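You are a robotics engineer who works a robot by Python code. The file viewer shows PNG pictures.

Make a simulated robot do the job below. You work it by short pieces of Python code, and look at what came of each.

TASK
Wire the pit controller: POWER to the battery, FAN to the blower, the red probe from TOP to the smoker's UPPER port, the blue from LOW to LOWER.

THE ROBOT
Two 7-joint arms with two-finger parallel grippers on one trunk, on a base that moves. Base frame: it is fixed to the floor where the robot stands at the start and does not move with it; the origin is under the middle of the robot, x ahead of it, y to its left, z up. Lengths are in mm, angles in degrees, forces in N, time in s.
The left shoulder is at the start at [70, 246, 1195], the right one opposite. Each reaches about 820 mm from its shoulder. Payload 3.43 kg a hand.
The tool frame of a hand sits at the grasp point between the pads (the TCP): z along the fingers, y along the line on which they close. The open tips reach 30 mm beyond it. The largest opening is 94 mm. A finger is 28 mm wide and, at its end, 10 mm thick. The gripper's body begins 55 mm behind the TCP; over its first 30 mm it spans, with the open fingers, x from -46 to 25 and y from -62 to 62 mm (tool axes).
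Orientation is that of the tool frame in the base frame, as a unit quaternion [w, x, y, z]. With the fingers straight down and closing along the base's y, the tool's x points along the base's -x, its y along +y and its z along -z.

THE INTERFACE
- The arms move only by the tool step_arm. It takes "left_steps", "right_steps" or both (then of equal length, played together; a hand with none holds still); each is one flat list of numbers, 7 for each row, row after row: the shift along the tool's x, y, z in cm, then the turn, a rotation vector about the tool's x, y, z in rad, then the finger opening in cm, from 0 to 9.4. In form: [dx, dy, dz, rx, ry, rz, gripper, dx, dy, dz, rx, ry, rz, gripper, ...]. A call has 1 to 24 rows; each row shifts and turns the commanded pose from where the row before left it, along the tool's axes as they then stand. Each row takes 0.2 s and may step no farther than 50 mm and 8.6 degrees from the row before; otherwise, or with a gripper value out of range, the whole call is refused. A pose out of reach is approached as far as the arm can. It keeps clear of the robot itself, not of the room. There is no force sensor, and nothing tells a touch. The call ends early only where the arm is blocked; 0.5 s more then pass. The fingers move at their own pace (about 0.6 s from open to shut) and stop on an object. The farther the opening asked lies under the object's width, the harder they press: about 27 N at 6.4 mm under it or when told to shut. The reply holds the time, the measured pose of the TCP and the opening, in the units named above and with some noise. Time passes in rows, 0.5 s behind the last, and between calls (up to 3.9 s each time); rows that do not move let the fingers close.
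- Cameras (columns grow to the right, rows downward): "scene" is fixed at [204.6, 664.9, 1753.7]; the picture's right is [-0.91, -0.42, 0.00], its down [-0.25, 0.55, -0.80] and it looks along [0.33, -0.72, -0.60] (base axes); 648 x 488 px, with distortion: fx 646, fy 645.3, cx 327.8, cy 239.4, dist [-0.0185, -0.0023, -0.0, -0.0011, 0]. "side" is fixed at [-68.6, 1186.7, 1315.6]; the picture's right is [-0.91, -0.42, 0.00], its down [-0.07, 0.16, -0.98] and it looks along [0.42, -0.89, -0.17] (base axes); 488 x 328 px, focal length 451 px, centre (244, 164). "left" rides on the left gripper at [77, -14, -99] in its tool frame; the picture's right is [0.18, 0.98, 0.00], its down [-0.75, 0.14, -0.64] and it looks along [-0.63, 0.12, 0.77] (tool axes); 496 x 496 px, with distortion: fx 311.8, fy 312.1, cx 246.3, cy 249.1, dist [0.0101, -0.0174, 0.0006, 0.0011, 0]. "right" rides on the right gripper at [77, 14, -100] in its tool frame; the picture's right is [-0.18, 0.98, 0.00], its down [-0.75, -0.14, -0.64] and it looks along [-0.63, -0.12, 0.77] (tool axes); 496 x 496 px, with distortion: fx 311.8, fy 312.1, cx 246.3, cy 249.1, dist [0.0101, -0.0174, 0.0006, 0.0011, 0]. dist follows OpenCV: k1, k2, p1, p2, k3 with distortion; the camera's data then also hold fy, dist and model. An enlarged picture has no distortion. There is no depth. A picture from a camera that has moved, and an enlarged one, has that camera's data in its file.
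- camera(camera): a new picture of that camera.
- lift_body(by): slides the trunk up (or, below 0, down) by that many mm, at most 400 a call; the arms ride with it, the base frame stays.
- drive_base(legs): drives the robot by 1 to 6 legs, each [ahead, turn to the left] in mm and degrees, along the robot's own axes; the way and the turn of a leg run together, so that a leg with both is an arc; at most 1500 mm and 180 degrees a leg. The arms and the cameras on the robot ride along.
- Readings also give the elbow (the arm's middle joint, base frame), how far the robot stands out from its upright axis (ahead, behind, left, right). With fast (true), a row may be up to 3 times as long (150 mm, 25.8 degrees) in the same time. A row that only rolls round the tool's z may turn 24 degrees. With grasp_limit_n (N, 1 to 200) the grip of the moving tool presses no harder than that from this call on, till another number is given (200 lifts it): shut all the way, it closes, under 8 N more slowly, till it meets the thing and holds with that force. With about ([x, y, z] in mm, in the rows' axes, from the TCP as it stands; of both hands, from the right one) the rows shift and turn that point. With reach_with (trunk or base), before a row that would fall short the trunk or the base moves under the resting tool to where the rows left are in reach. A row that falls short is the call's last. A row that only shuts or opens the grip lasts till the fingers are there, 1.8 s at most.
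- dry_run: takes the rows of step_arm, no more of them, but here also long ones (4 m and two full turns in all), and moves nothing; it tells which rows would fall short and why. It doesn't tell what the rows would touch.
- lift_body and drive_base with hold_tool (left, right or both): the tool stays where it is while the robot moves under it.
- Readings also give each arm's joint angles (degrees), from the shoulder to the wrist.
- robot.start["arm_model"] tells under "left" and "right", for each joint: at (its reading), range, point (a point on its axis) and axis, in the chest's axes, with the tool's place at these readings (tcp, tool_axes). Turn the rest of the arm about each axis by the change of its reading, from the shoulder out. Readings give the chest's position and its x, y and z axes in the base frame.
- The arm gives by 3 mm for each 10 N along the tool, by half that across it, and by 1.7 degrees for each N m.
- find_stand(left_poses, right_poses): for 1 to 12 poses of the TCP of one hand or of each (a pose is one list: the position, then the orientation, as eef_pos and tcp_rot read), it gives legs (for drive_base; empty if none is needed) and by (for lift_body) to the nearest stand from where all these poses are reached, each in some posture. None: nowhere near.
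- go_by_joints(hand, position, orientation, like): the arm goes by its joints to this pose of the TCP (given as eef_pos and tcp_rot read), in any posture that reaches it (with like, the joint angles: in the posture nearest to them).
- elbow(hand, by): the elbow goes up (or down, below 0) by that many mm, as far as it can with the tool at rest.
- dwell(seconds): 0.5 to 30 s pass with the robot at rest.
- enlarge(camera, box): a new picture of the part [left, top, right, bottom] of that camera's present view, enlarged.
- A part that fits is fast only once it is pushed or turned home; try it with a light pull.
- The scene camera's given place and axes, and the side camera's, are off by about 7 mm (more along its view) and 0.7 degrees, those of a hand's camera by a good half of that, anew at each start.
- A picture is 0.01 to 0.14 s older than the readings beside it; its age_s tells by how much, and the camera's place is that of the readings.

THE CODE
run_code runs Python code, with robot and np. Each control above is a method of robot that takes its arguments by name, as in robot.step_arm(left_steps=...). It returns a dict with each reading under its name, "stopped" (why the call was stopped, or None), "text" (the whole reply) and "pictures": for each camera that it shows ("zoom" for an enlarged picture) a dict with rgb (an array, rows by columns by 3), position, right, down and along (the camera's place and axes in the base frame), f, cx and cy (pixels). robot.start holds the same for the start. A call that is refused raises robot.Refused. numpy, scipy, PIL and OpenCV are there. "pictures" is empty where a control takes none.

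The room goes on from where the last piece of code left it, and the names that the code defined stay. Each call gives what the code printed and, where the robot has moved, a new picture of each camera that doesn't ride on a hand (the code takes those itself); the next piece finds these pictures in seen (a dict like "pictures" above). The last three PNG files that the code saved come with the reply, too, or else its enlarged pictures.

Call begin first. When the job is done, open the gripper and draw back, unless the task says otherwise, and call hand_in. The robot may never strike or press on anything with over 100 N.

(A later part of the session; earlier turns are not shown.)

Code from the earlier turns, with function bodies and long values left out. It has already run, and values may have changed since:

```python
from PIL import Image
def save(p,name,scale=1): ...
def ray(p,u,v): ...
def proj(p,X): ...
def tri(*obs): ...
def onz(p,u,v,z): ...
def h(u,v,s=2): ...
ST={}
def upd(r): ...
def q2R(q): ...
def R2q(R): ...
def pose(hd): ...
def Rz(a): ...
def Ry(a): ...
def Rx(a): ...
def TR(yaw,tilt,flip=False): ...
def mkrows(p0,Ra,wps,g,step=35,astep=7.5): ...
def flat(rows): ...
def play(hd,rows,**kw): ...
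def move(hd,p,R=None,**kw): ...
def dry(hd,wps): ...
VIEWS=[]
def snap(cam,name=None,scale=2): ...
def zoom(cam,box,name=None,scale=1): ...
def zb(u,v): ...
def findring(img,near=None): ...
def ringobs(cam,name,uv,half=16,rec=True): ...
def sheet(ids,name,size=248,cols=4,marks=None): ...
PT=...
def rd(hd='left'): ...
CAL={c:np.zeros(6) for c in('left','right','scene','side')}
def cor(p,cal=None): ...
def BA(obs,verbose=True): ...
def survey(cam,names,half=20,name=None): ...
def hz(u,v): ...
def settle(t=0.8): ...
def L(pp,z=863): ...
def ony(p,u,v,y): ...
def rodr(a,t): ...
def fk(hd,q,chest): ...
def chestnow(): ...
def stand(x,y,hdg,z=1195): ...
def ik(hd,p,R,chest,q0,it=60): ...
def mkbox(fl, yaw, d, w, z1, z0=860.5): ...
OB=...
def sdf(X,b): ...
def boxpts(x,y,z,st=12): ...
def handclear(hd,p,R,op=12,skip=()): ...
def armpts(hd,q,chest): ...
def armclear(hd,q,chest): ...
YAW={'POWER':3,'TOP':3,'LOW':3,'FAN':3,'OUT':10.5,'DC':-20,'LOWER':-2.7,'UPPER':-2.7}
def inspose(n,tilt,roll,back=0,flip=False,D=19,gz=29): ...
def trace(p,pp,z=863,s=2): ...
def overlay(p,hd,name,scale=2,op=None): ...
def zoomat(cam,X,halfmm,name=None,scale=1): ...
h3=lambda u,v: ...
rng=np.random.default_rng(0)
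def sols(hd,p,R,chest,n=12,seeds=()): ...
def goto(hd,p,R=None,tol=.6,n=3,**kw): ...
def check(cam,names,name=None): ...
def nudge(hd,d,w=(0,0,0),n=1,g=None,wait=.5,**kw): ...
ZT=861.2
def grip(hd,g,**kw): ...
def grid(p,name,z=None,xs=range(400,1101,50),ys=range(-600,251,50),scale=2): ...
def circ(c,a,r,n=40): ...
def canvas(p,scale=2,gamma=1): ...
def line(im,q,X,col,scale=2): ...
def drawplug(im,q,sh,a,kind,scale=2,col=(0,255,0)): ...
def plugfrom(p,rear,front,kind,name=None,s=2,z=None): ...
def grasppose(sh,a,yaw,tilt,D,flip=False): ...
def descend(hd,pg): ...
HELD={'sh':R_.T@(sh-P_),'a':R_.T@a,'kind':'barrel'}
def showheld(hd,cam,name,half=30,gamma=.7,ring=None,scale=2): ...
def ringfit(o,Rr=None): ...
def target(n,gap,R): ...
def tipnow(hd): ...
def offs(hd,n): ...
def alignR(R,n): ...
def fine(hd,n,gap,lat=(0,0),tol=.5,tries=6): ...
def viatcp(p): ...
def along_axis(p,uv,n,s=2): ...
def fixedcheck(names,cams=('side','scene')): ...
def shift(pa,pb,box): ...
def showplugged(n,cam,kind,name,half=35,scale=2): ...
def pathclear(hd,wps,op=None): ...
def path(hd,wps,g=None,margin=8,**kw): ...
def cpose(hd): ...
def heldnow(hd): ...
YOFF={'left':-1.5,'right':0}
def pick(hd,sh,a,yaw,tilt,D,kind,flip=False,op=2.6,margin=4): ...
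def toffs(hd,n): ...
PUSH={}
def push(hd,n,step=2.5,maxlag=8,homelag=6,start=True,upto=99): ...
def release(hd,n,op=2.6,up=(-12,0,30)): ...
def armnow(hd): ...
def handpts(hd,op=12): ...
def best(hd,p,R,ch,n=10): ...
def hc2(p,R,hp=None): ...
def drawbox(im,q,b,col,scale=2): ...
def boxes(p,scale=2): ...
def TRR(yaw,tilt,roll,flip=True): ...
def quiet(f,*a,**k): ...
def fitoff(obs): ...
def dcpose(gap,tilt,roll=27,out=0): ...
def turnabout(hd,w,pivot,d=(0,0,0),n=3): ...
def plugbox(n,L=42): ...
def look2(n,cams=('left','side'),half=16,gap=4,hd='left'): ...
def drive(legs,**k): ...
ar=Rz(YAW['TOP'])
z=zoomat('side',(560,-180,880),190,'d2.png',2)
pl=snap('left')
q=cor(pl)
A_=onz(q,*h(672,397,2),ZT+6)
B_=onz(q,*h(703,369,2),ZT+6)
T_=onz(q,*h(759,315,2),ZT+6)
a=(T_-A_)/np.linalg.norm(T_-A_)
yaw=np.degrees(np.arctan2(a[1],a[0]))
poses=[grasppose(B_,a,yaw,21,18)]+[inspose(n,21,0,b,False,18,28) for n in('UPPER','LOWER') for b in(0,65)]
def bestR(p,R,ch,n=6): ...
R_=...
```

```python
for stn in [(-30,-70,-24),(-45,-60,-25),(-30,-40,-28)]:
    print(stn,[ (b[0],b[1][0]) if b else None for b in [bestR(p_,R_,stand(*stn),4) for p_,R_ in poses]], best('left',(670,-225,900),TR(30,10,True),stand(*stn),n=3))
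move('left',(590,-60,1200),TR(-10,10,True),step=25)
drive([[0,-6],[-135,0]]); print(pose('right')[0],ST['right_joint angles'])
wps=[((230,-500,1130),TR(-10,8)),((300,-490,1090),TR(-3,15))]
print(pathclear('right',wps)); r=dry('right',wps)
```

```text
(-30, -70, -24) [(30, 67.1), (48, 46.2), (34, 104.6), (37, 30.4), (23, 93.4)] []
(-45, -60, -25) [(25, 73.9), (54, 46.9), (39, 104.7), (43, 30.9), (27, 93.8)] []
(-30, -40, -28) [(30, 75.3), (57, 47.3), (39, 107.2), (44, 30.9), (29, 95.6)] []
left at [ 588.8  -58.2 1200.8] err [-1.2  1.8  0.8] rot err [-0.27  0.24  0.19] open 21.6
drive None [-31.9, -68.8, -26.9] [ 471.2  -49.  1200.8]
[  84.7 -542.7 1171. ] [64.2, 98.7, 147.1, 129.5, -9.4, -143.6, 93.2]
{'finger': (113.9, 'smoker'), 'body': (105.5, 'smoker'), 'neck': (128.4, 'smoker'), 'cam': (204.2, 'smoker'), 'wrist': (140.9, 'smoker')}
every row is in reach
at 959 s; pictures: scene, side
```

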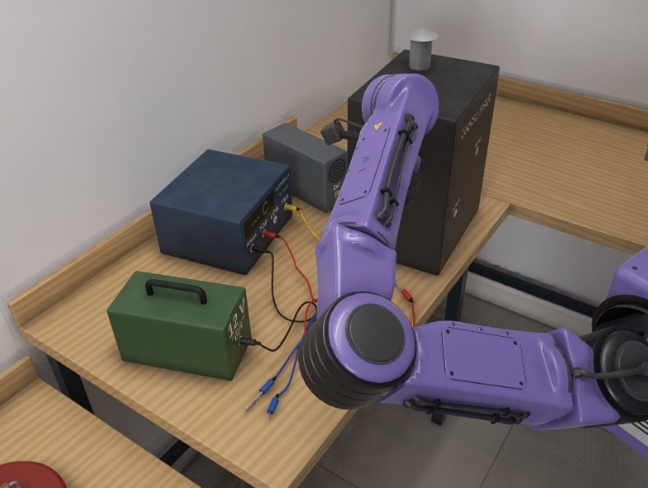

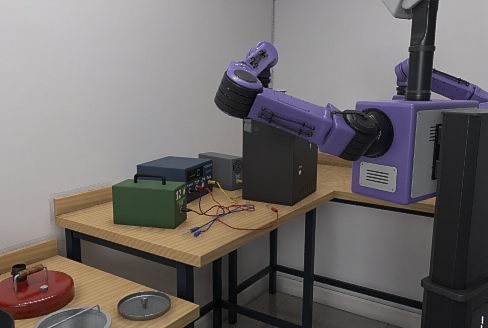

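```python
path('right',wps,g=2.4,step=25); settle(1); print(ST['right_joint angles'],armnow('right'))
OBR=[]
o=check('right',['UPPER','LOWER'],'r.png'); OBR+=o
```

```text
right at [ 300.1 -489.8 1089.9] err [ 0.1  0.2 -0.1] rot err [-0.19  0.06  0.08] open 23.9
[72.1, 60.0, 123.0, 117.0, -57.5, -119.1, 69.3] (122.5, 'smoker')
view 447 [('LOWER', [12.0, 4.0])]
    LOWER miss mm [0.21 0.77 0.44]
at 963 s; pictures: scene, side, r.png
```

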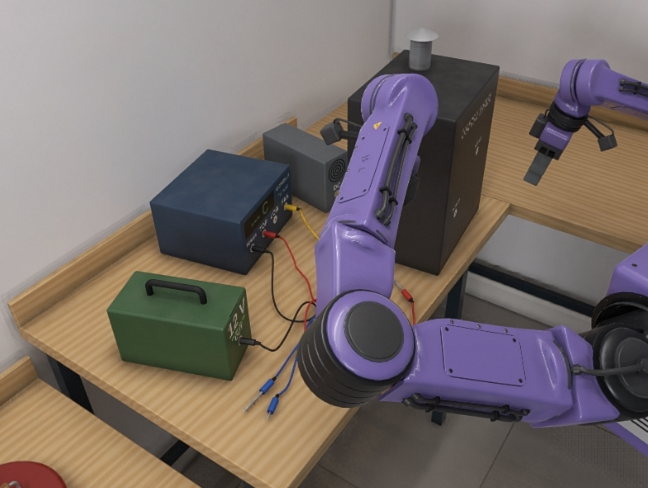

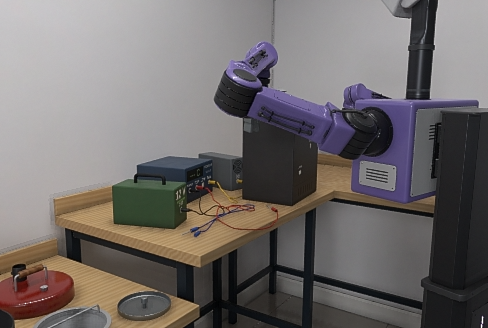

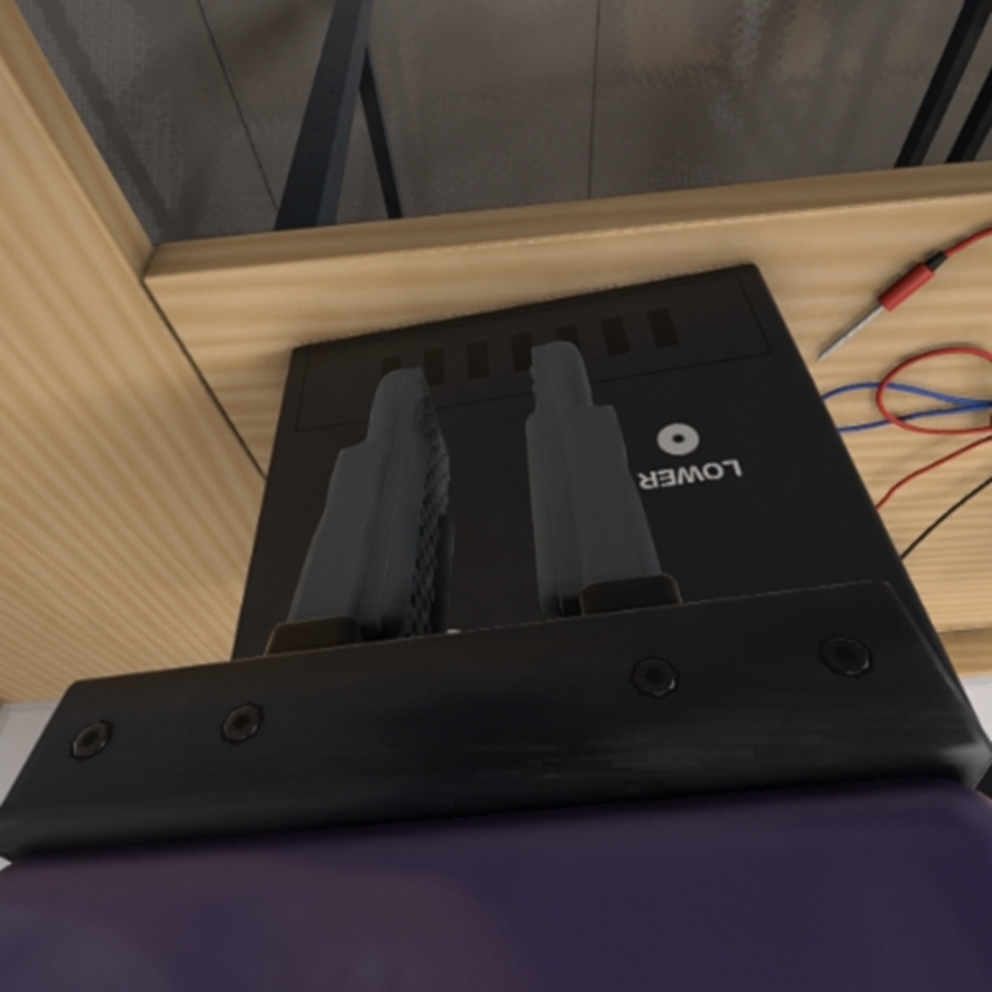

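```python
for p_,R_ in [((345,-480,1130),TR(-3,21)),((350,-590,1130),TR(12,18)),((340,-470,1120),TR(-30,25)),((350,-490,1040),TR(-3,21)),((350,-375,1030),TR(-15,18)),((330,-480,1035),TR(15,28))]:
    c=pathclear('right',[(p_,R_)]); 
    if min(c.values())[0]<15: print('skip',c); continue
    move('right',p_,R_,step=20,quiet=True); settle(1)
    pv=snap('right'); names=[]
    for n in('UPPER','LOWER'):
        u,v=proj(cor(pv),PT[n])
        if 25<u<470 and 25<v<285 and not(125<u<345 and v>160): names.append(n)
    print(np.round(pose('right')[0]),names,[np.round(proj(cor(pv),PT[n])) for n in('UPPER','LOWER')],armnow('right'))
    OBR+=check('right',names)
snap('right','r.png');
```

```text
[ 347. -483. 1130.] ['LOWER'] [array([194., 243.]), array([316., 135.])] (112.2, 'smoker')
view 451 [('LOWER', [17.0, -4.0])]
    LOWER miss mm [-0.1   1.22  0.09]
[ 349. -590. 1130.] ['LOWER'] [array([305., 234.]), array([405., 154.])] (98.8, 'smoker')
view 454 [('LOWER', [6.0, -5.0])]
    LOWER miss mm [-0.38  0.34 -0.09]
[ 342. -468. 1124.] ['LOWER'] [array([244., 249.]), array([348.,  98.])] (115.7, 'smoker')
view 457 [('LOWER', [44.0, -37.0])]
    LOWER miss mm [-0.13  3.58 -0.66]
[ 349. -492. 1037.] ['LOWER'] [array([205., 370.]), array([352., 220.])] (89.0, 'smoker')
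view 460 [('LOWER', [24.0, -23.0])]
    LOWER miss mm [-0.98  1.87 -0.96]
[ 352. -373. 1029.] [] [array([ 89., 410.]), array([224., 265.])] (80.5, 'smoker')
view 463 []
[ 328. -483. 1035.] [] [array([148., 361.]), array([289., 233.])] (125.4, 'smoker')
view 465 []
at 979 s; pictures: scene, side, r.png
```

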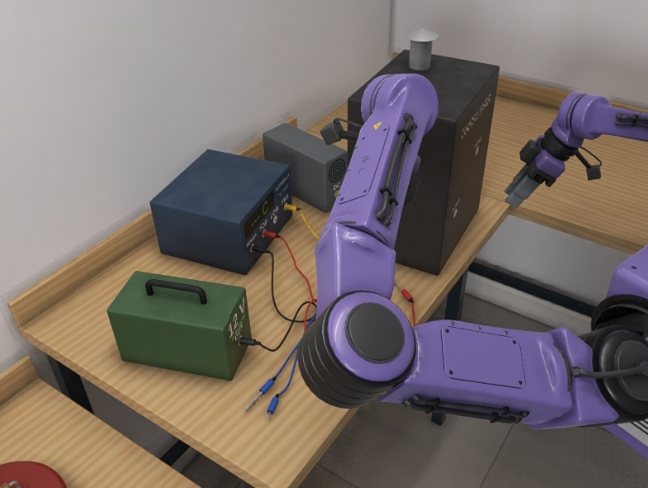

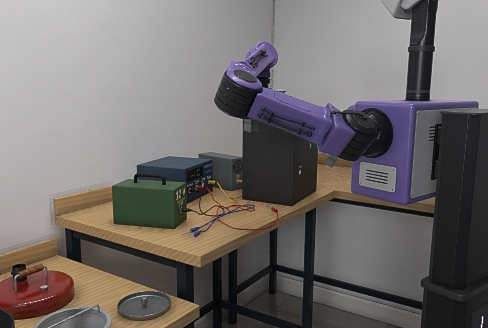

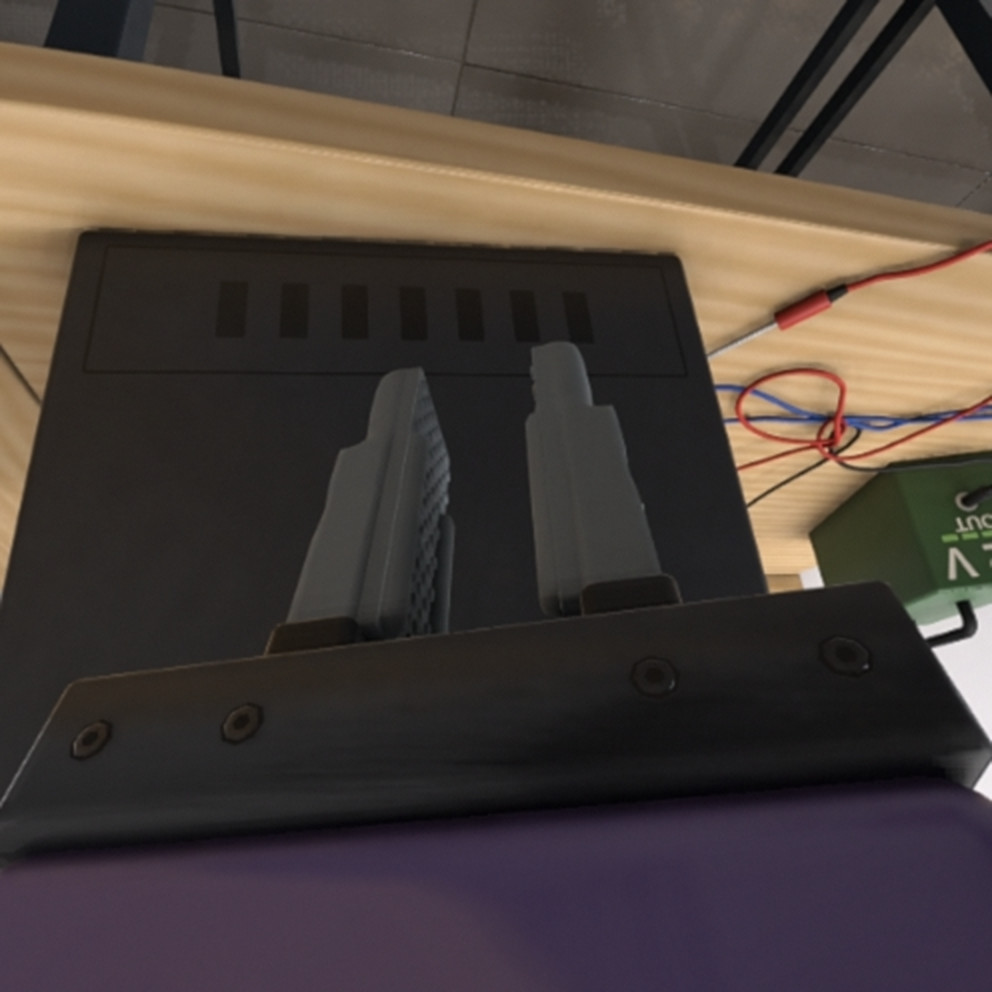

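```python
grip('right',9.4)
for n,b,dy,yw in [('LOWER',60,0,0),('LOWER',35,0,0),('LOWER',50,10,-20),('UPPER',50,10,-20),('UPPER',60,0,0),('UPPER',35,0,0),('UPPER',50,-10,18)]:
    p_,R_=inspose(n,21,0,b,False,18,28); R_=Rz(yw)@R_; p_=p_+[0,dy,0]
    c=pathclear('right',[(p_,R_)]); 
    if min(c.values())[0]<12: print('skip',c); continue
    move('right',p_,R_,step=20,quiet=True); settle(1)
    o=check('right',[n]); OBR+=o; print('     ',np.round(pose('right')[0]-cpose('right')[0],1),armnow('right'))
snap('right','r.png');
```

```text
opening 94.1 [ 328.2 -482.7 1034.9]
view 467 [('LOWER', [23.0, 1.0])]
    LOWER miss mm [0.31 1.64 0.25]
      [ 1.7 -2.5 -0.5] (88.5, 'smoker')
view 469 [('LOWER', [24.0, -16.0])]
    LOWER miss mm [-0.2   1.91 -0.85]
      [ 0.4 -0.8 -0.2] (64.2, 'smoker')
view 471 [('LOWER', [10.0, -11.0])]
    LOWER miss mm [ 0.01  0.93 -0.63]
      [ 0.5 -0.8 -0.7] (71.9, 'smoker')
view 473 [('UPPER', [26.0, -17.0])]
    UPPER miss mm [ 0.38  2.08 -0.8 ]
      [-0.1 -1.4 -0.9] (86.0, 'smoker')
view 475 [('UPPER', [19.0, -10.0])]
    UPPER miss mm [-0.08  1.49 -0.53]
      [ 0.3 -2.3 -1.3] (100.7, 'smoker')
view 477 [('UPPER', [-2.0, -1.0])]
    UPPER miss mm [-0.05 -0.12 -0.06]
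      [ 1.2  0.5 -1.7] (74.8, 'smoker')
view 479 [('UPPER', [21.0, -15.0])]
    UPPER miss mm [-0.64  1.57 -0.87]
      [ 3.2 -1.4 -0.3] (85.0, 'smoker')
at 996 s; pictures: scene, side, r.png
```

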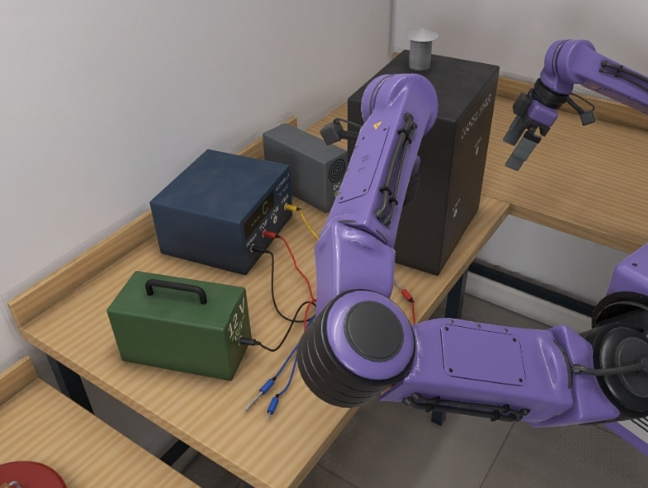

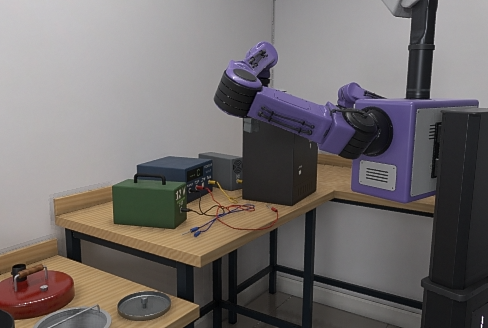

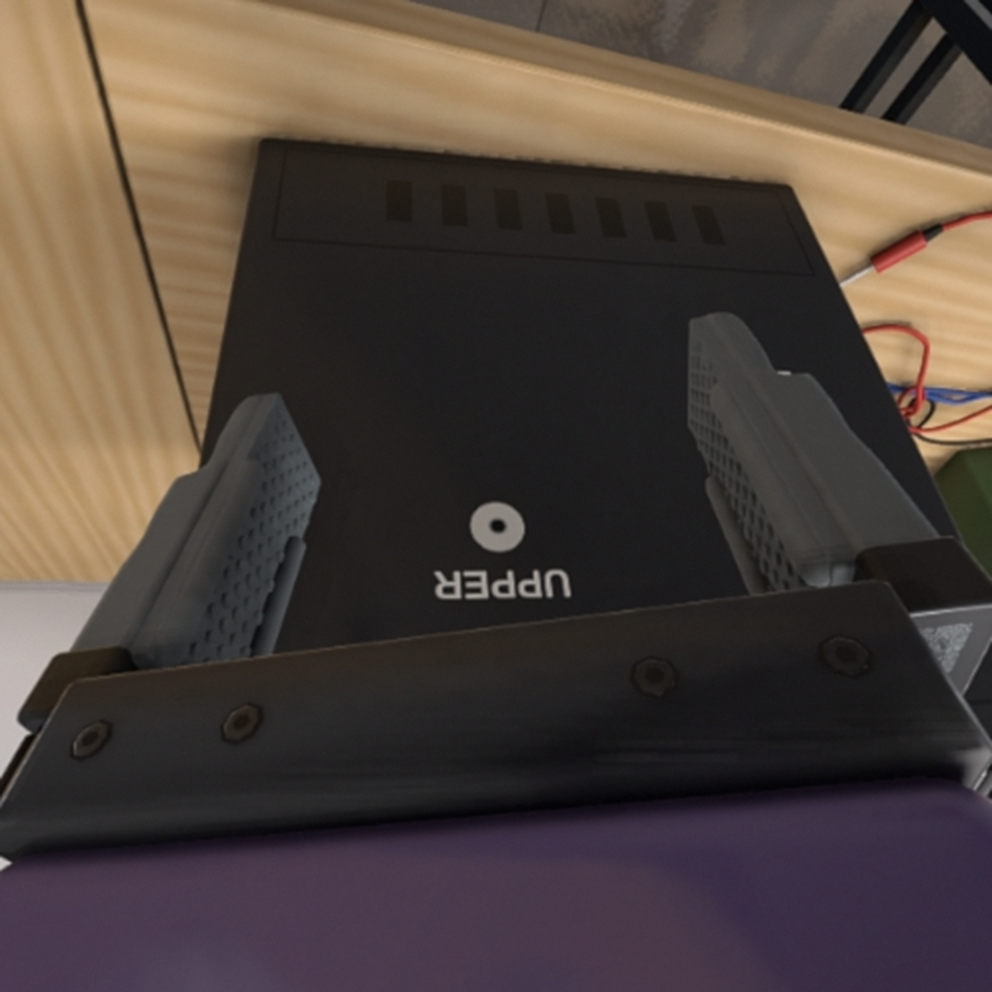

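```python
pr=VIEWS[-1]; q=cor(pr)
A_=onz(q,*h(290,143,2),ZT); B_=onz(q,*h(770,183,2),ZT); d=B_-A_; print(A_,B_,np.degrees(np.arctan2(d[1],d[0]))-90)
for n in('UPPER','LOWER'): PT[n]=PT[n]+[0.2,1.0,-.6]
sh=np.array([491.9,-282.3,867.2]); yaw=-40.2; a=Rz(yaw)[:,0]
pg,Rg=grasppose(sh,a,yaw,21,18)
wps=[((330,-430,1080),TR(0,18)),((380,-280,1020),TR(-25,20)),(pg+[0,0,65]-a*10,Rg)]
print(pathclear('right',wps),[bestR(*w,chestnow(),3) for w in wps]); r=dry('right',wps)
print(pose('left')[0],ST['left_elbow'])
```

```text
[ 432.48 -625.93  861.2 ] [ 443.75 -374.87  861.2 ] -2.5704073729491768
{'finger': (39.0, 'smoker'), 'body': (50.1, 'smoker'), 'neck': (81.5, 'smoker'), 'cam': (155.9, 'smoker'), 'wrist': (96.5, 'smoker')} [(25, (104.4, 'smoker'), [118.0, 54.0, 70.0, 119.0, -61.0, -84.0, 61.0]), (33, (98.2, 'smoker'), [115.0, 19.0, 67.0, 111.0, -70.0, -81.0, 112.0]), (15, (88.5, 'smoker'), [117.0, -8.0, 50.0, 84.0, -59.0, -65.0, 114.0])]
every row is in reach
[ 474.6  -50.  1201.2] [367.5, 275.0, 1295.4]
at 996 s; pictures: scene, side
```

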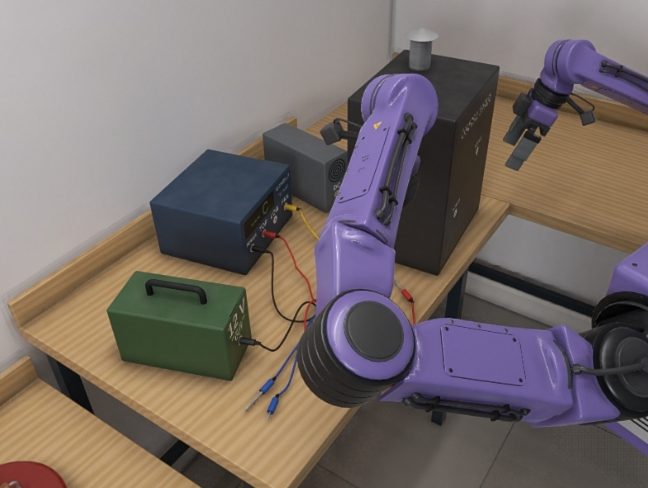

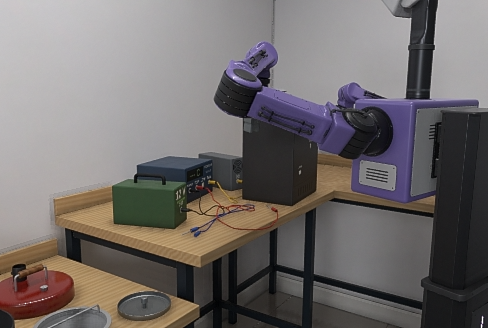

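```python
YAW['UPPER']=YAW['LOWER']=-2.9
r=dry('left',[((540,30,1230),TR(-20,15,True))]); move('left',(540,30,1230),TR(-20,15,True),step=25)
path('right',wps,g=5.0,step=22); settle(1); print(ST['right_joint angles'],armnow('right'))
zp=zoomat('right',sh+5*a,55,'z0.png',2)
snap('right','r.png')
zs=zoomat('scene',sh,50,'s0.png',2)
```

```text
every row is in reach
left at [ 539.6   30.3 1229.7] err [-0.4  0.3 -0.3] rot err [-0.13  0.33  0.23] open 21.6
right at [ 461.9 -257.3  961.7] err [-0.4  -0.01  2.28] rot err [-0.01 -0.23  0.  ] open 50.1
[79.1, 6.5, 91.8, 84.1, -87.0, -109.0, 126.1] (79.2, 'smoker')
at 1003 s; pictures: scene, side, z0.png, r.png, s0.png
```

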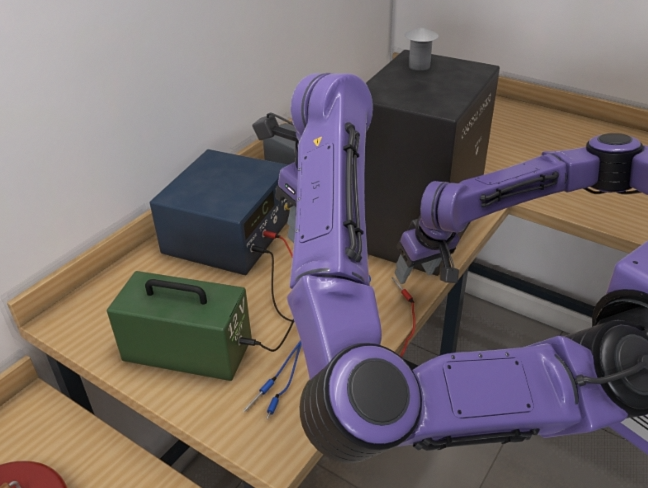

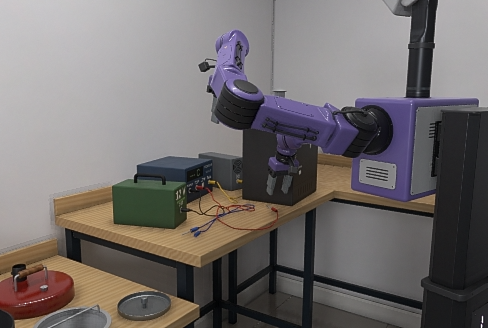

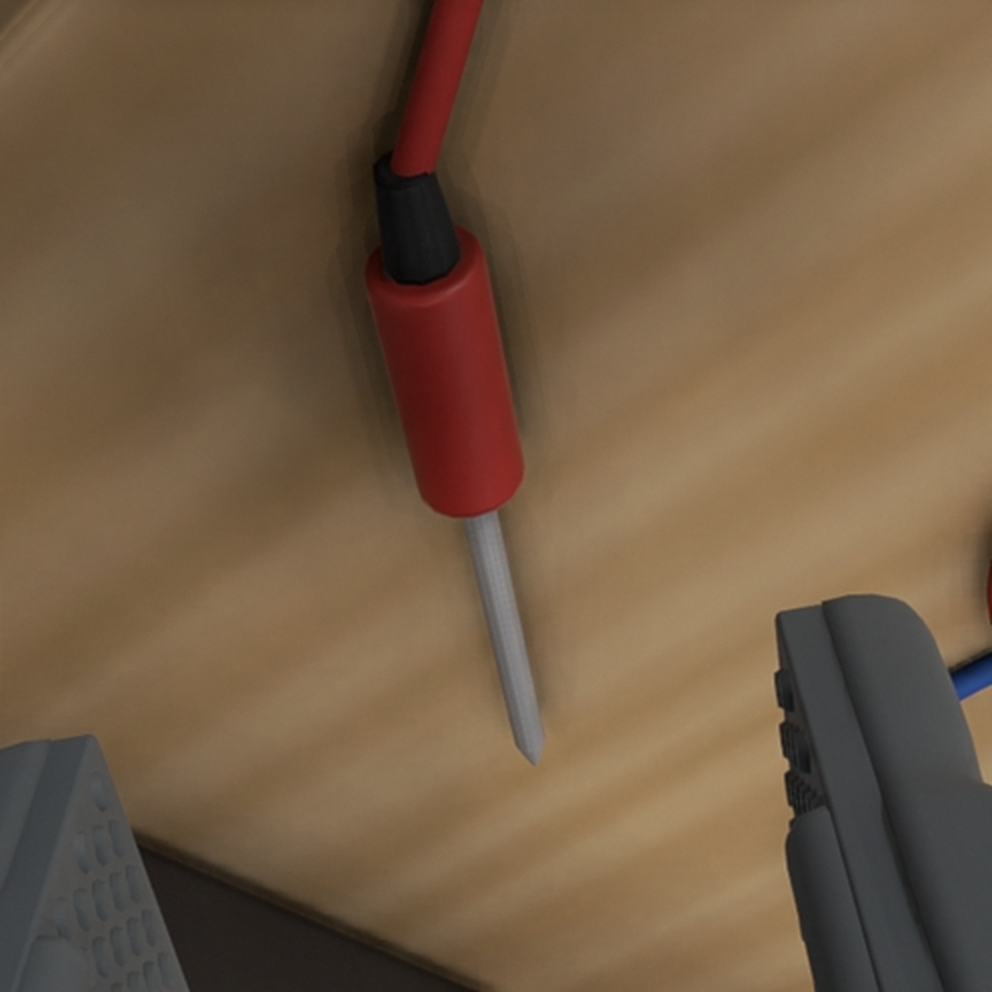

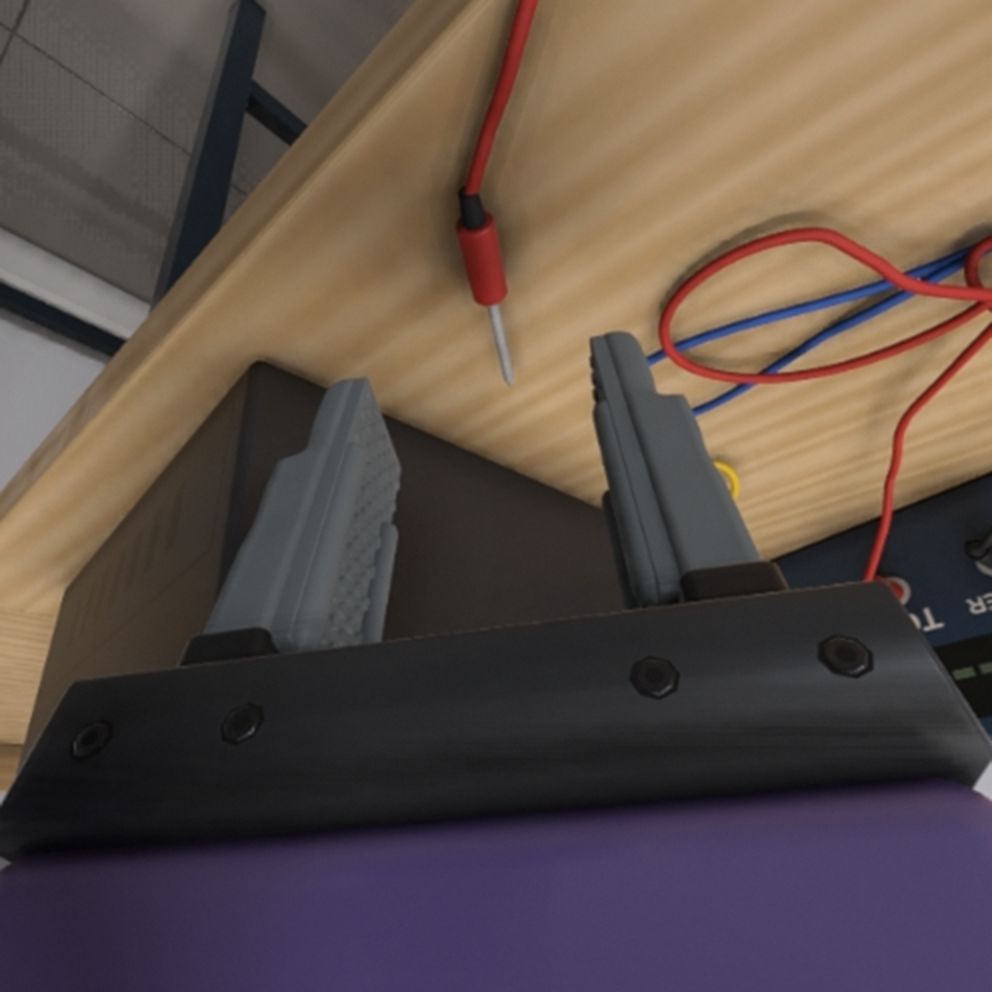

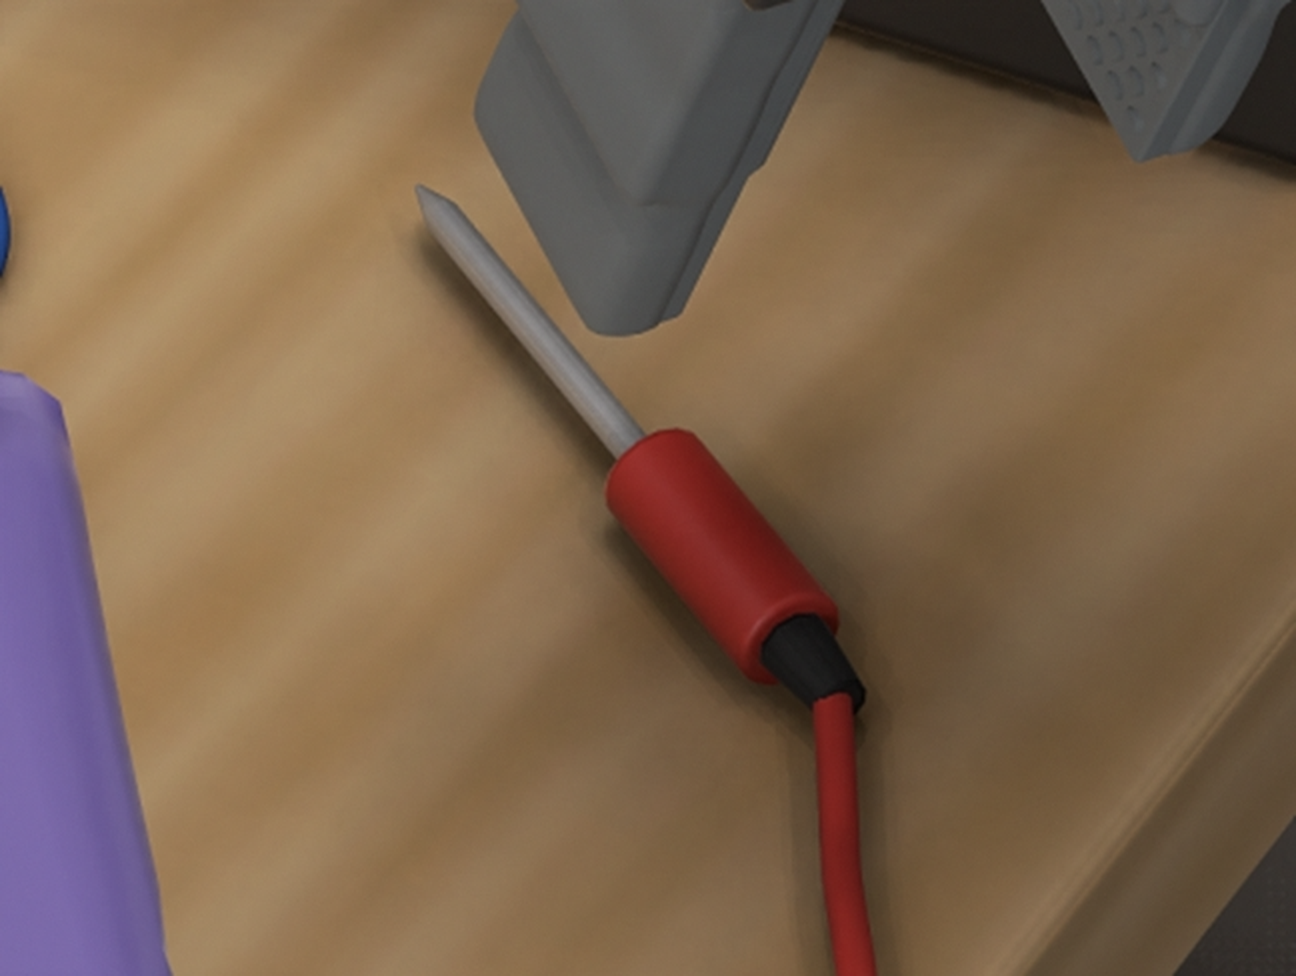

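```python
sh1,a1,yaw1=plugfrom(zp,(424,264),(472,480),'probe','z.png')
T1=onz(cor(zp),*h(535,765,2),ZT+6); print('tip',T1,np.degrees(np.arctan2(*(T1-sh1)[1::-1])))
sh2,a2,yaw2=plugfrom(zs,(790,637),(654,471),'probe')
T2=onz(cor(zs),*h(418,186,2),ZT+6); print('tip',T2,np.degrees(np.arctan2(*(T2-sh2)[1::-1])))
print(pose('right')[0]-cpose('right')[0])
```

```text
shoulder [ 491.98 -285.33  867.2 ] yaw -40.8 len 27.9
tip [ 529.92 -318.16  867.2 ] -40.86987652841777
shoulder [ 492.2 -285.   867.2] yaw -40.9 len 27.8
tip [ 530.02 -317.45  867.2 ] -40.63227356376634
[-0.52 -1.9  -1.53]
at 1003 s; pictures: z.png
```

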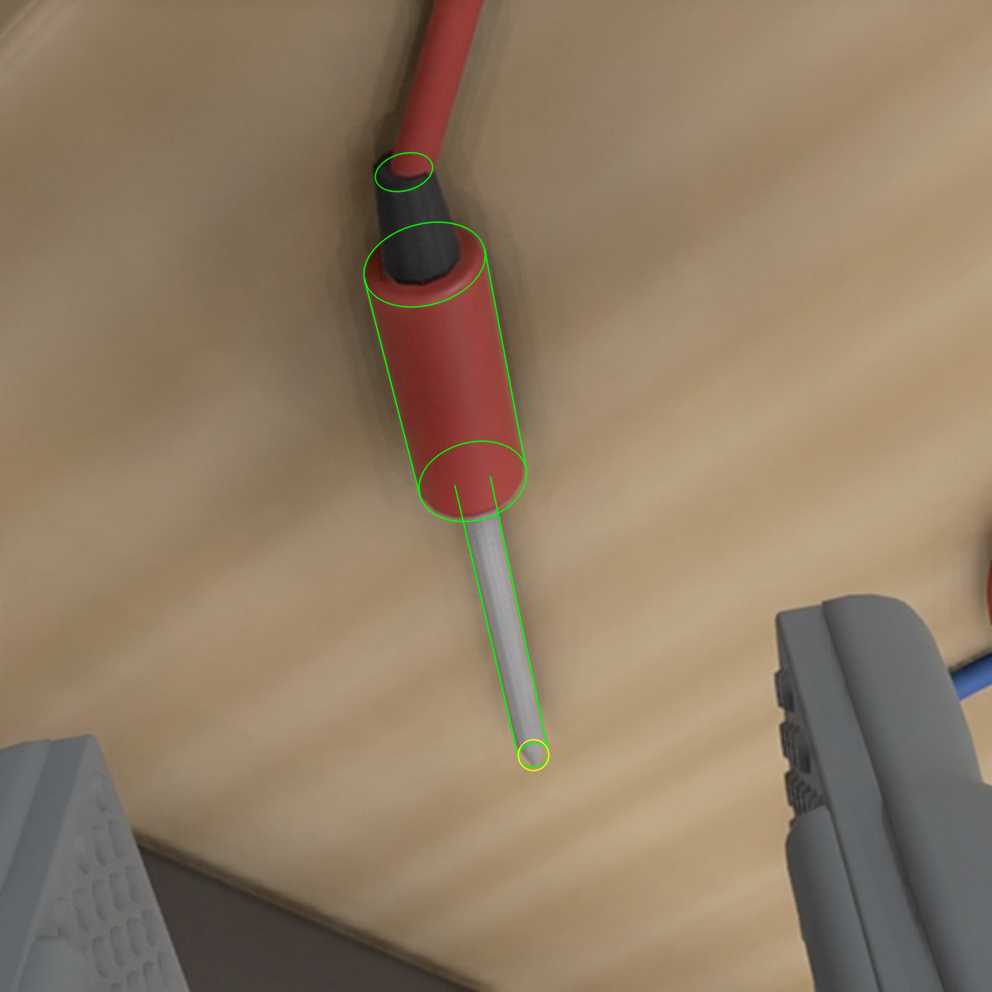

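```python
sh=np.array([492.1,-285.3,867.2]); yaw=-40.8; a=Rz(yaw)[:,0]
pg,Rg=grasppose(sh,a,yaw,21,17.5)
move('right',pg+[0,0,35],Rg,g=2.4,step=12)
pick('right',sh,a,yaw,21,17.5,'probe',flip=False,op=2.4)
nudge('right',[0,0,25],n=4); settle(.6)
showheld('right','right','r1.png',half=35)
showheld('right','scene','s1.png',half=60)
showheld('right','side','d1.png',half=60)
```

```text
right at [ 469.7 -267.   929. ] err [-1.01 -0.16 -0.42] rot err [0.2  0.03 0.01] open 24.2
right at [ 470.9 -265.7  910.7] err [0.19 1.14 0.28] rot [-0.04 -0.24  0.12] open 24.2 q [  75.    6.   90.   79.  -94. -103.  122.]
down [-0.01 -0.46 -1.02]
opening 11.0 [ 470.6 -267.2  893.4]
{'sh': array([-16.9 ,   0.  ,  35.19]), 'a': array([-0.93,  0.  ,  0.36]), 'kind': 'probe'}
at 1012 s; pictures: scene, side, r1.png, s1.png, d1.png
```

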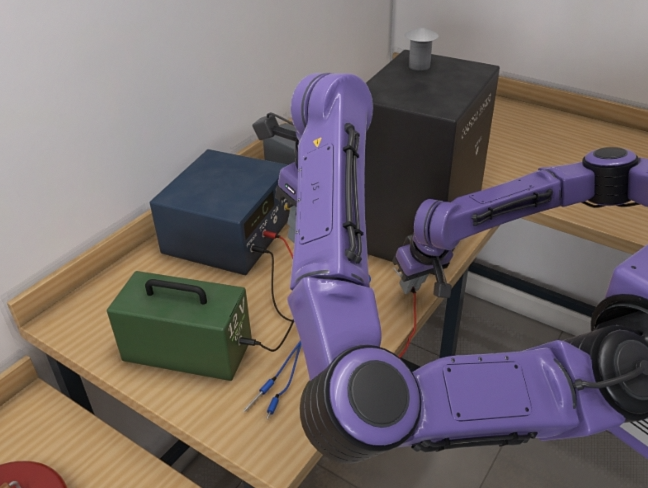

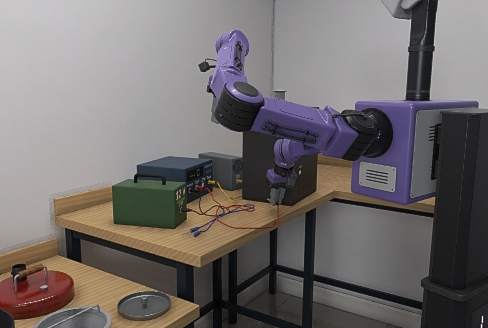

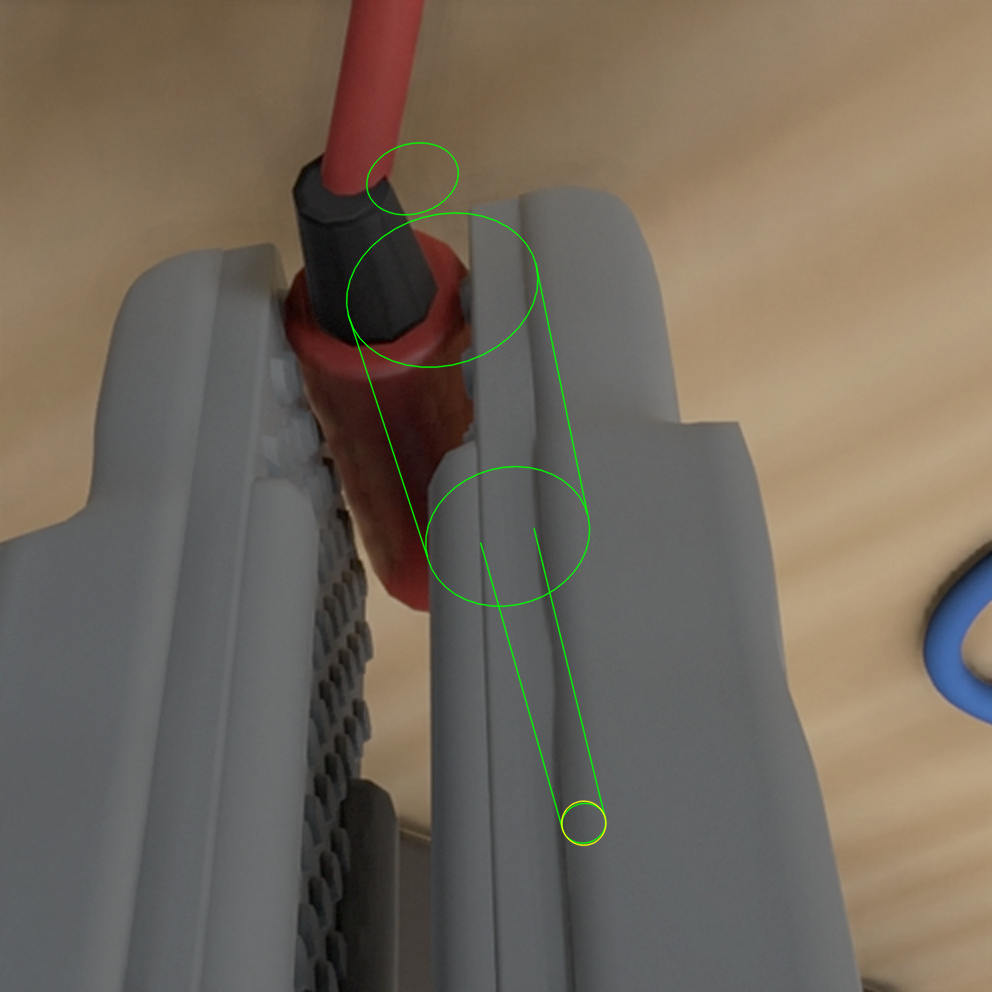

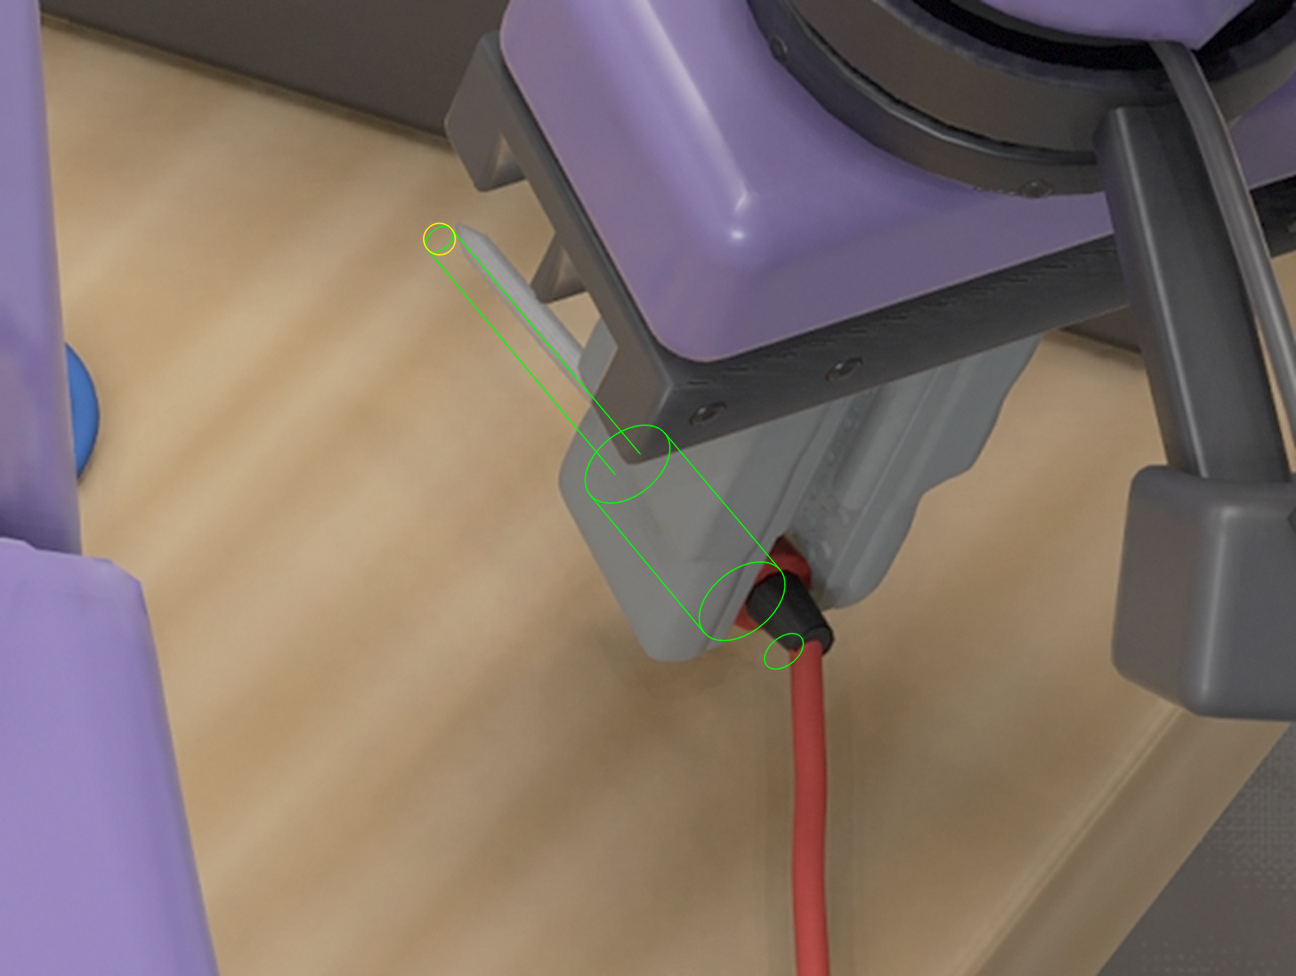

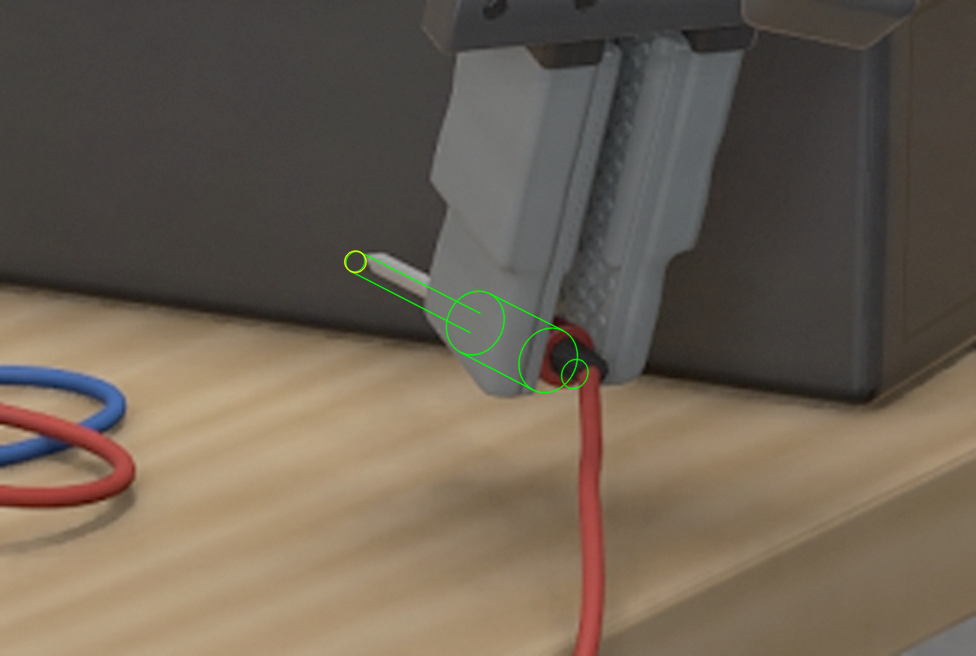

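```python
HELD['sh'][1]=-4.1; YOFF['right']=-2.6; HELD_R=dict(sh=HELD['sh'].copy(),a=HELD['a'].copy(),kind='probe')
wps=[((440,-275,1000),TR(-30,21)),((370,-330,1130),TR(-10,25))]
print(pathclear('right',wps)); r=dry('right',wps); path('right',wps,step=15)
drive([[105,0]],hold_tool='right'); print(pose('right')[0],ST['right_joint angles'])
wps=[((640,-130,1100),TR(-20,10,True)),((675,-235,1000),TR(-30,10,True))]
print(pathclear('left',wps)); r=dry('left',wps)
if 'every row' in r['text']:
    path('left',wps,g=2.2,step=20); settle(.8)
    pl=snap('left','l.png'); ps=zoomat('side',(680,-235,890),110,'d2.png',2)
```

```text
{'finger': (35.7, 'table'), 'body': (39.5, 'smoker'), 'neck': (70.5, 'smoker'), 'cam': (131.1, 'table'), 'wrist': (81.0, 'smoker')}
every row is in reach
right at [ 371.2 -330.1 1129.8] err [ 1.2 -0.1 -0.2] rot err [ 0.41  0.16 -0.25] open 11.0
drive None [65.0, -115.6, -26.9] [ 634.9  -16.1 1230.2]
[ 371.5 -330.9 1128. ] [96.8, 38.3, 105.2, 134.0, -57.6, -117.2, 117.5]
{'finger': (87.5, 'plugPOWER'), 'body': (83.6, 'smoker'), 'neck': (109.7, 'smoker'), 'cam': (120.2, 'ctl'), 'wrist': (101.7, 'smoker')}
every row is in reach
left at [ 675.7 -237.3  999.9] err [ 0.7 -2.3 -0.1] rot err [ 0.07  0.   -0.02] open 21.6
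at 1024 s; pictures: scene, side, l.png, d2.png
```

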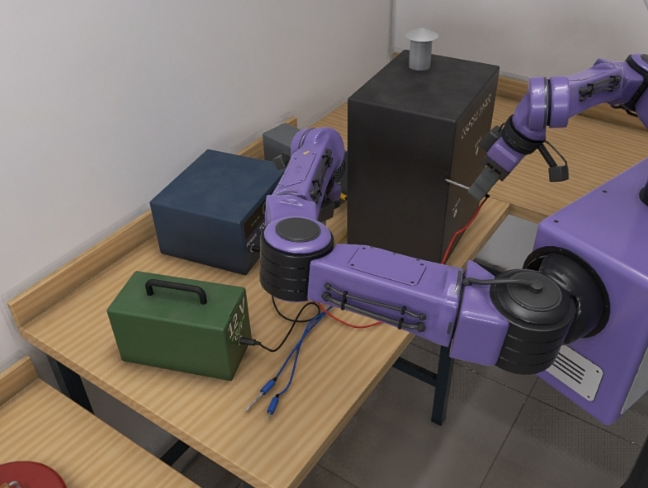

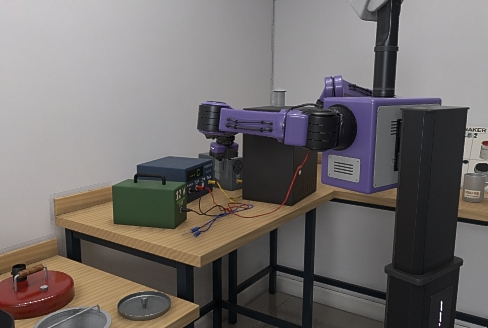

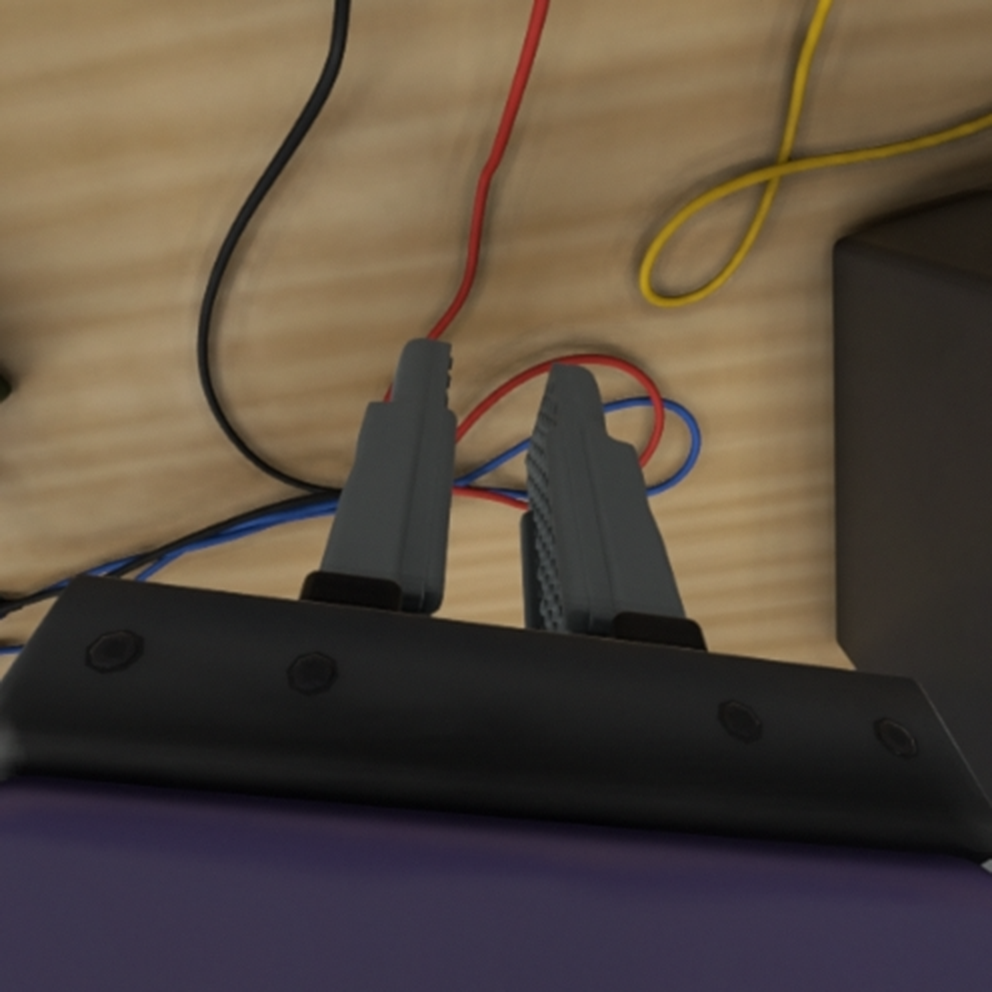

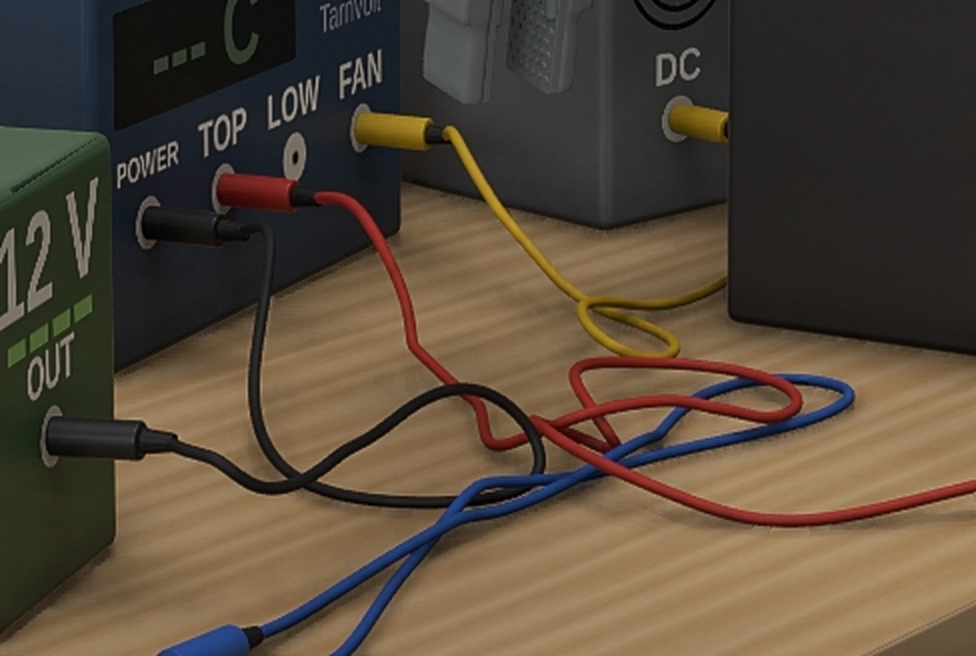

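```python
K,e=tri((cor(pl),*h(490,170,2)),(cor(ps),*h(412,345,2))); print('kink',K,e)
for u,v in[(478,230),(468,285),(432,337)]: print(onz(cor(pl),*h(u,v,2),K[2]-4))
grip('left',9.4)
z=zoomat('left',(610,-200,880),85,'l1.png',2)
```

```text
kink [ 720.82 -254.76  874.56] [0.82 0.82]
[ 704.78 -244.14  870.56]
[ 688.15 -234.25  870.56]
[ 674.51 -214.39  870.56]
opening 93.7 [ 675.7 -236.9  998.4]
at 1025 s; pictures: scene, side, l1.png
```

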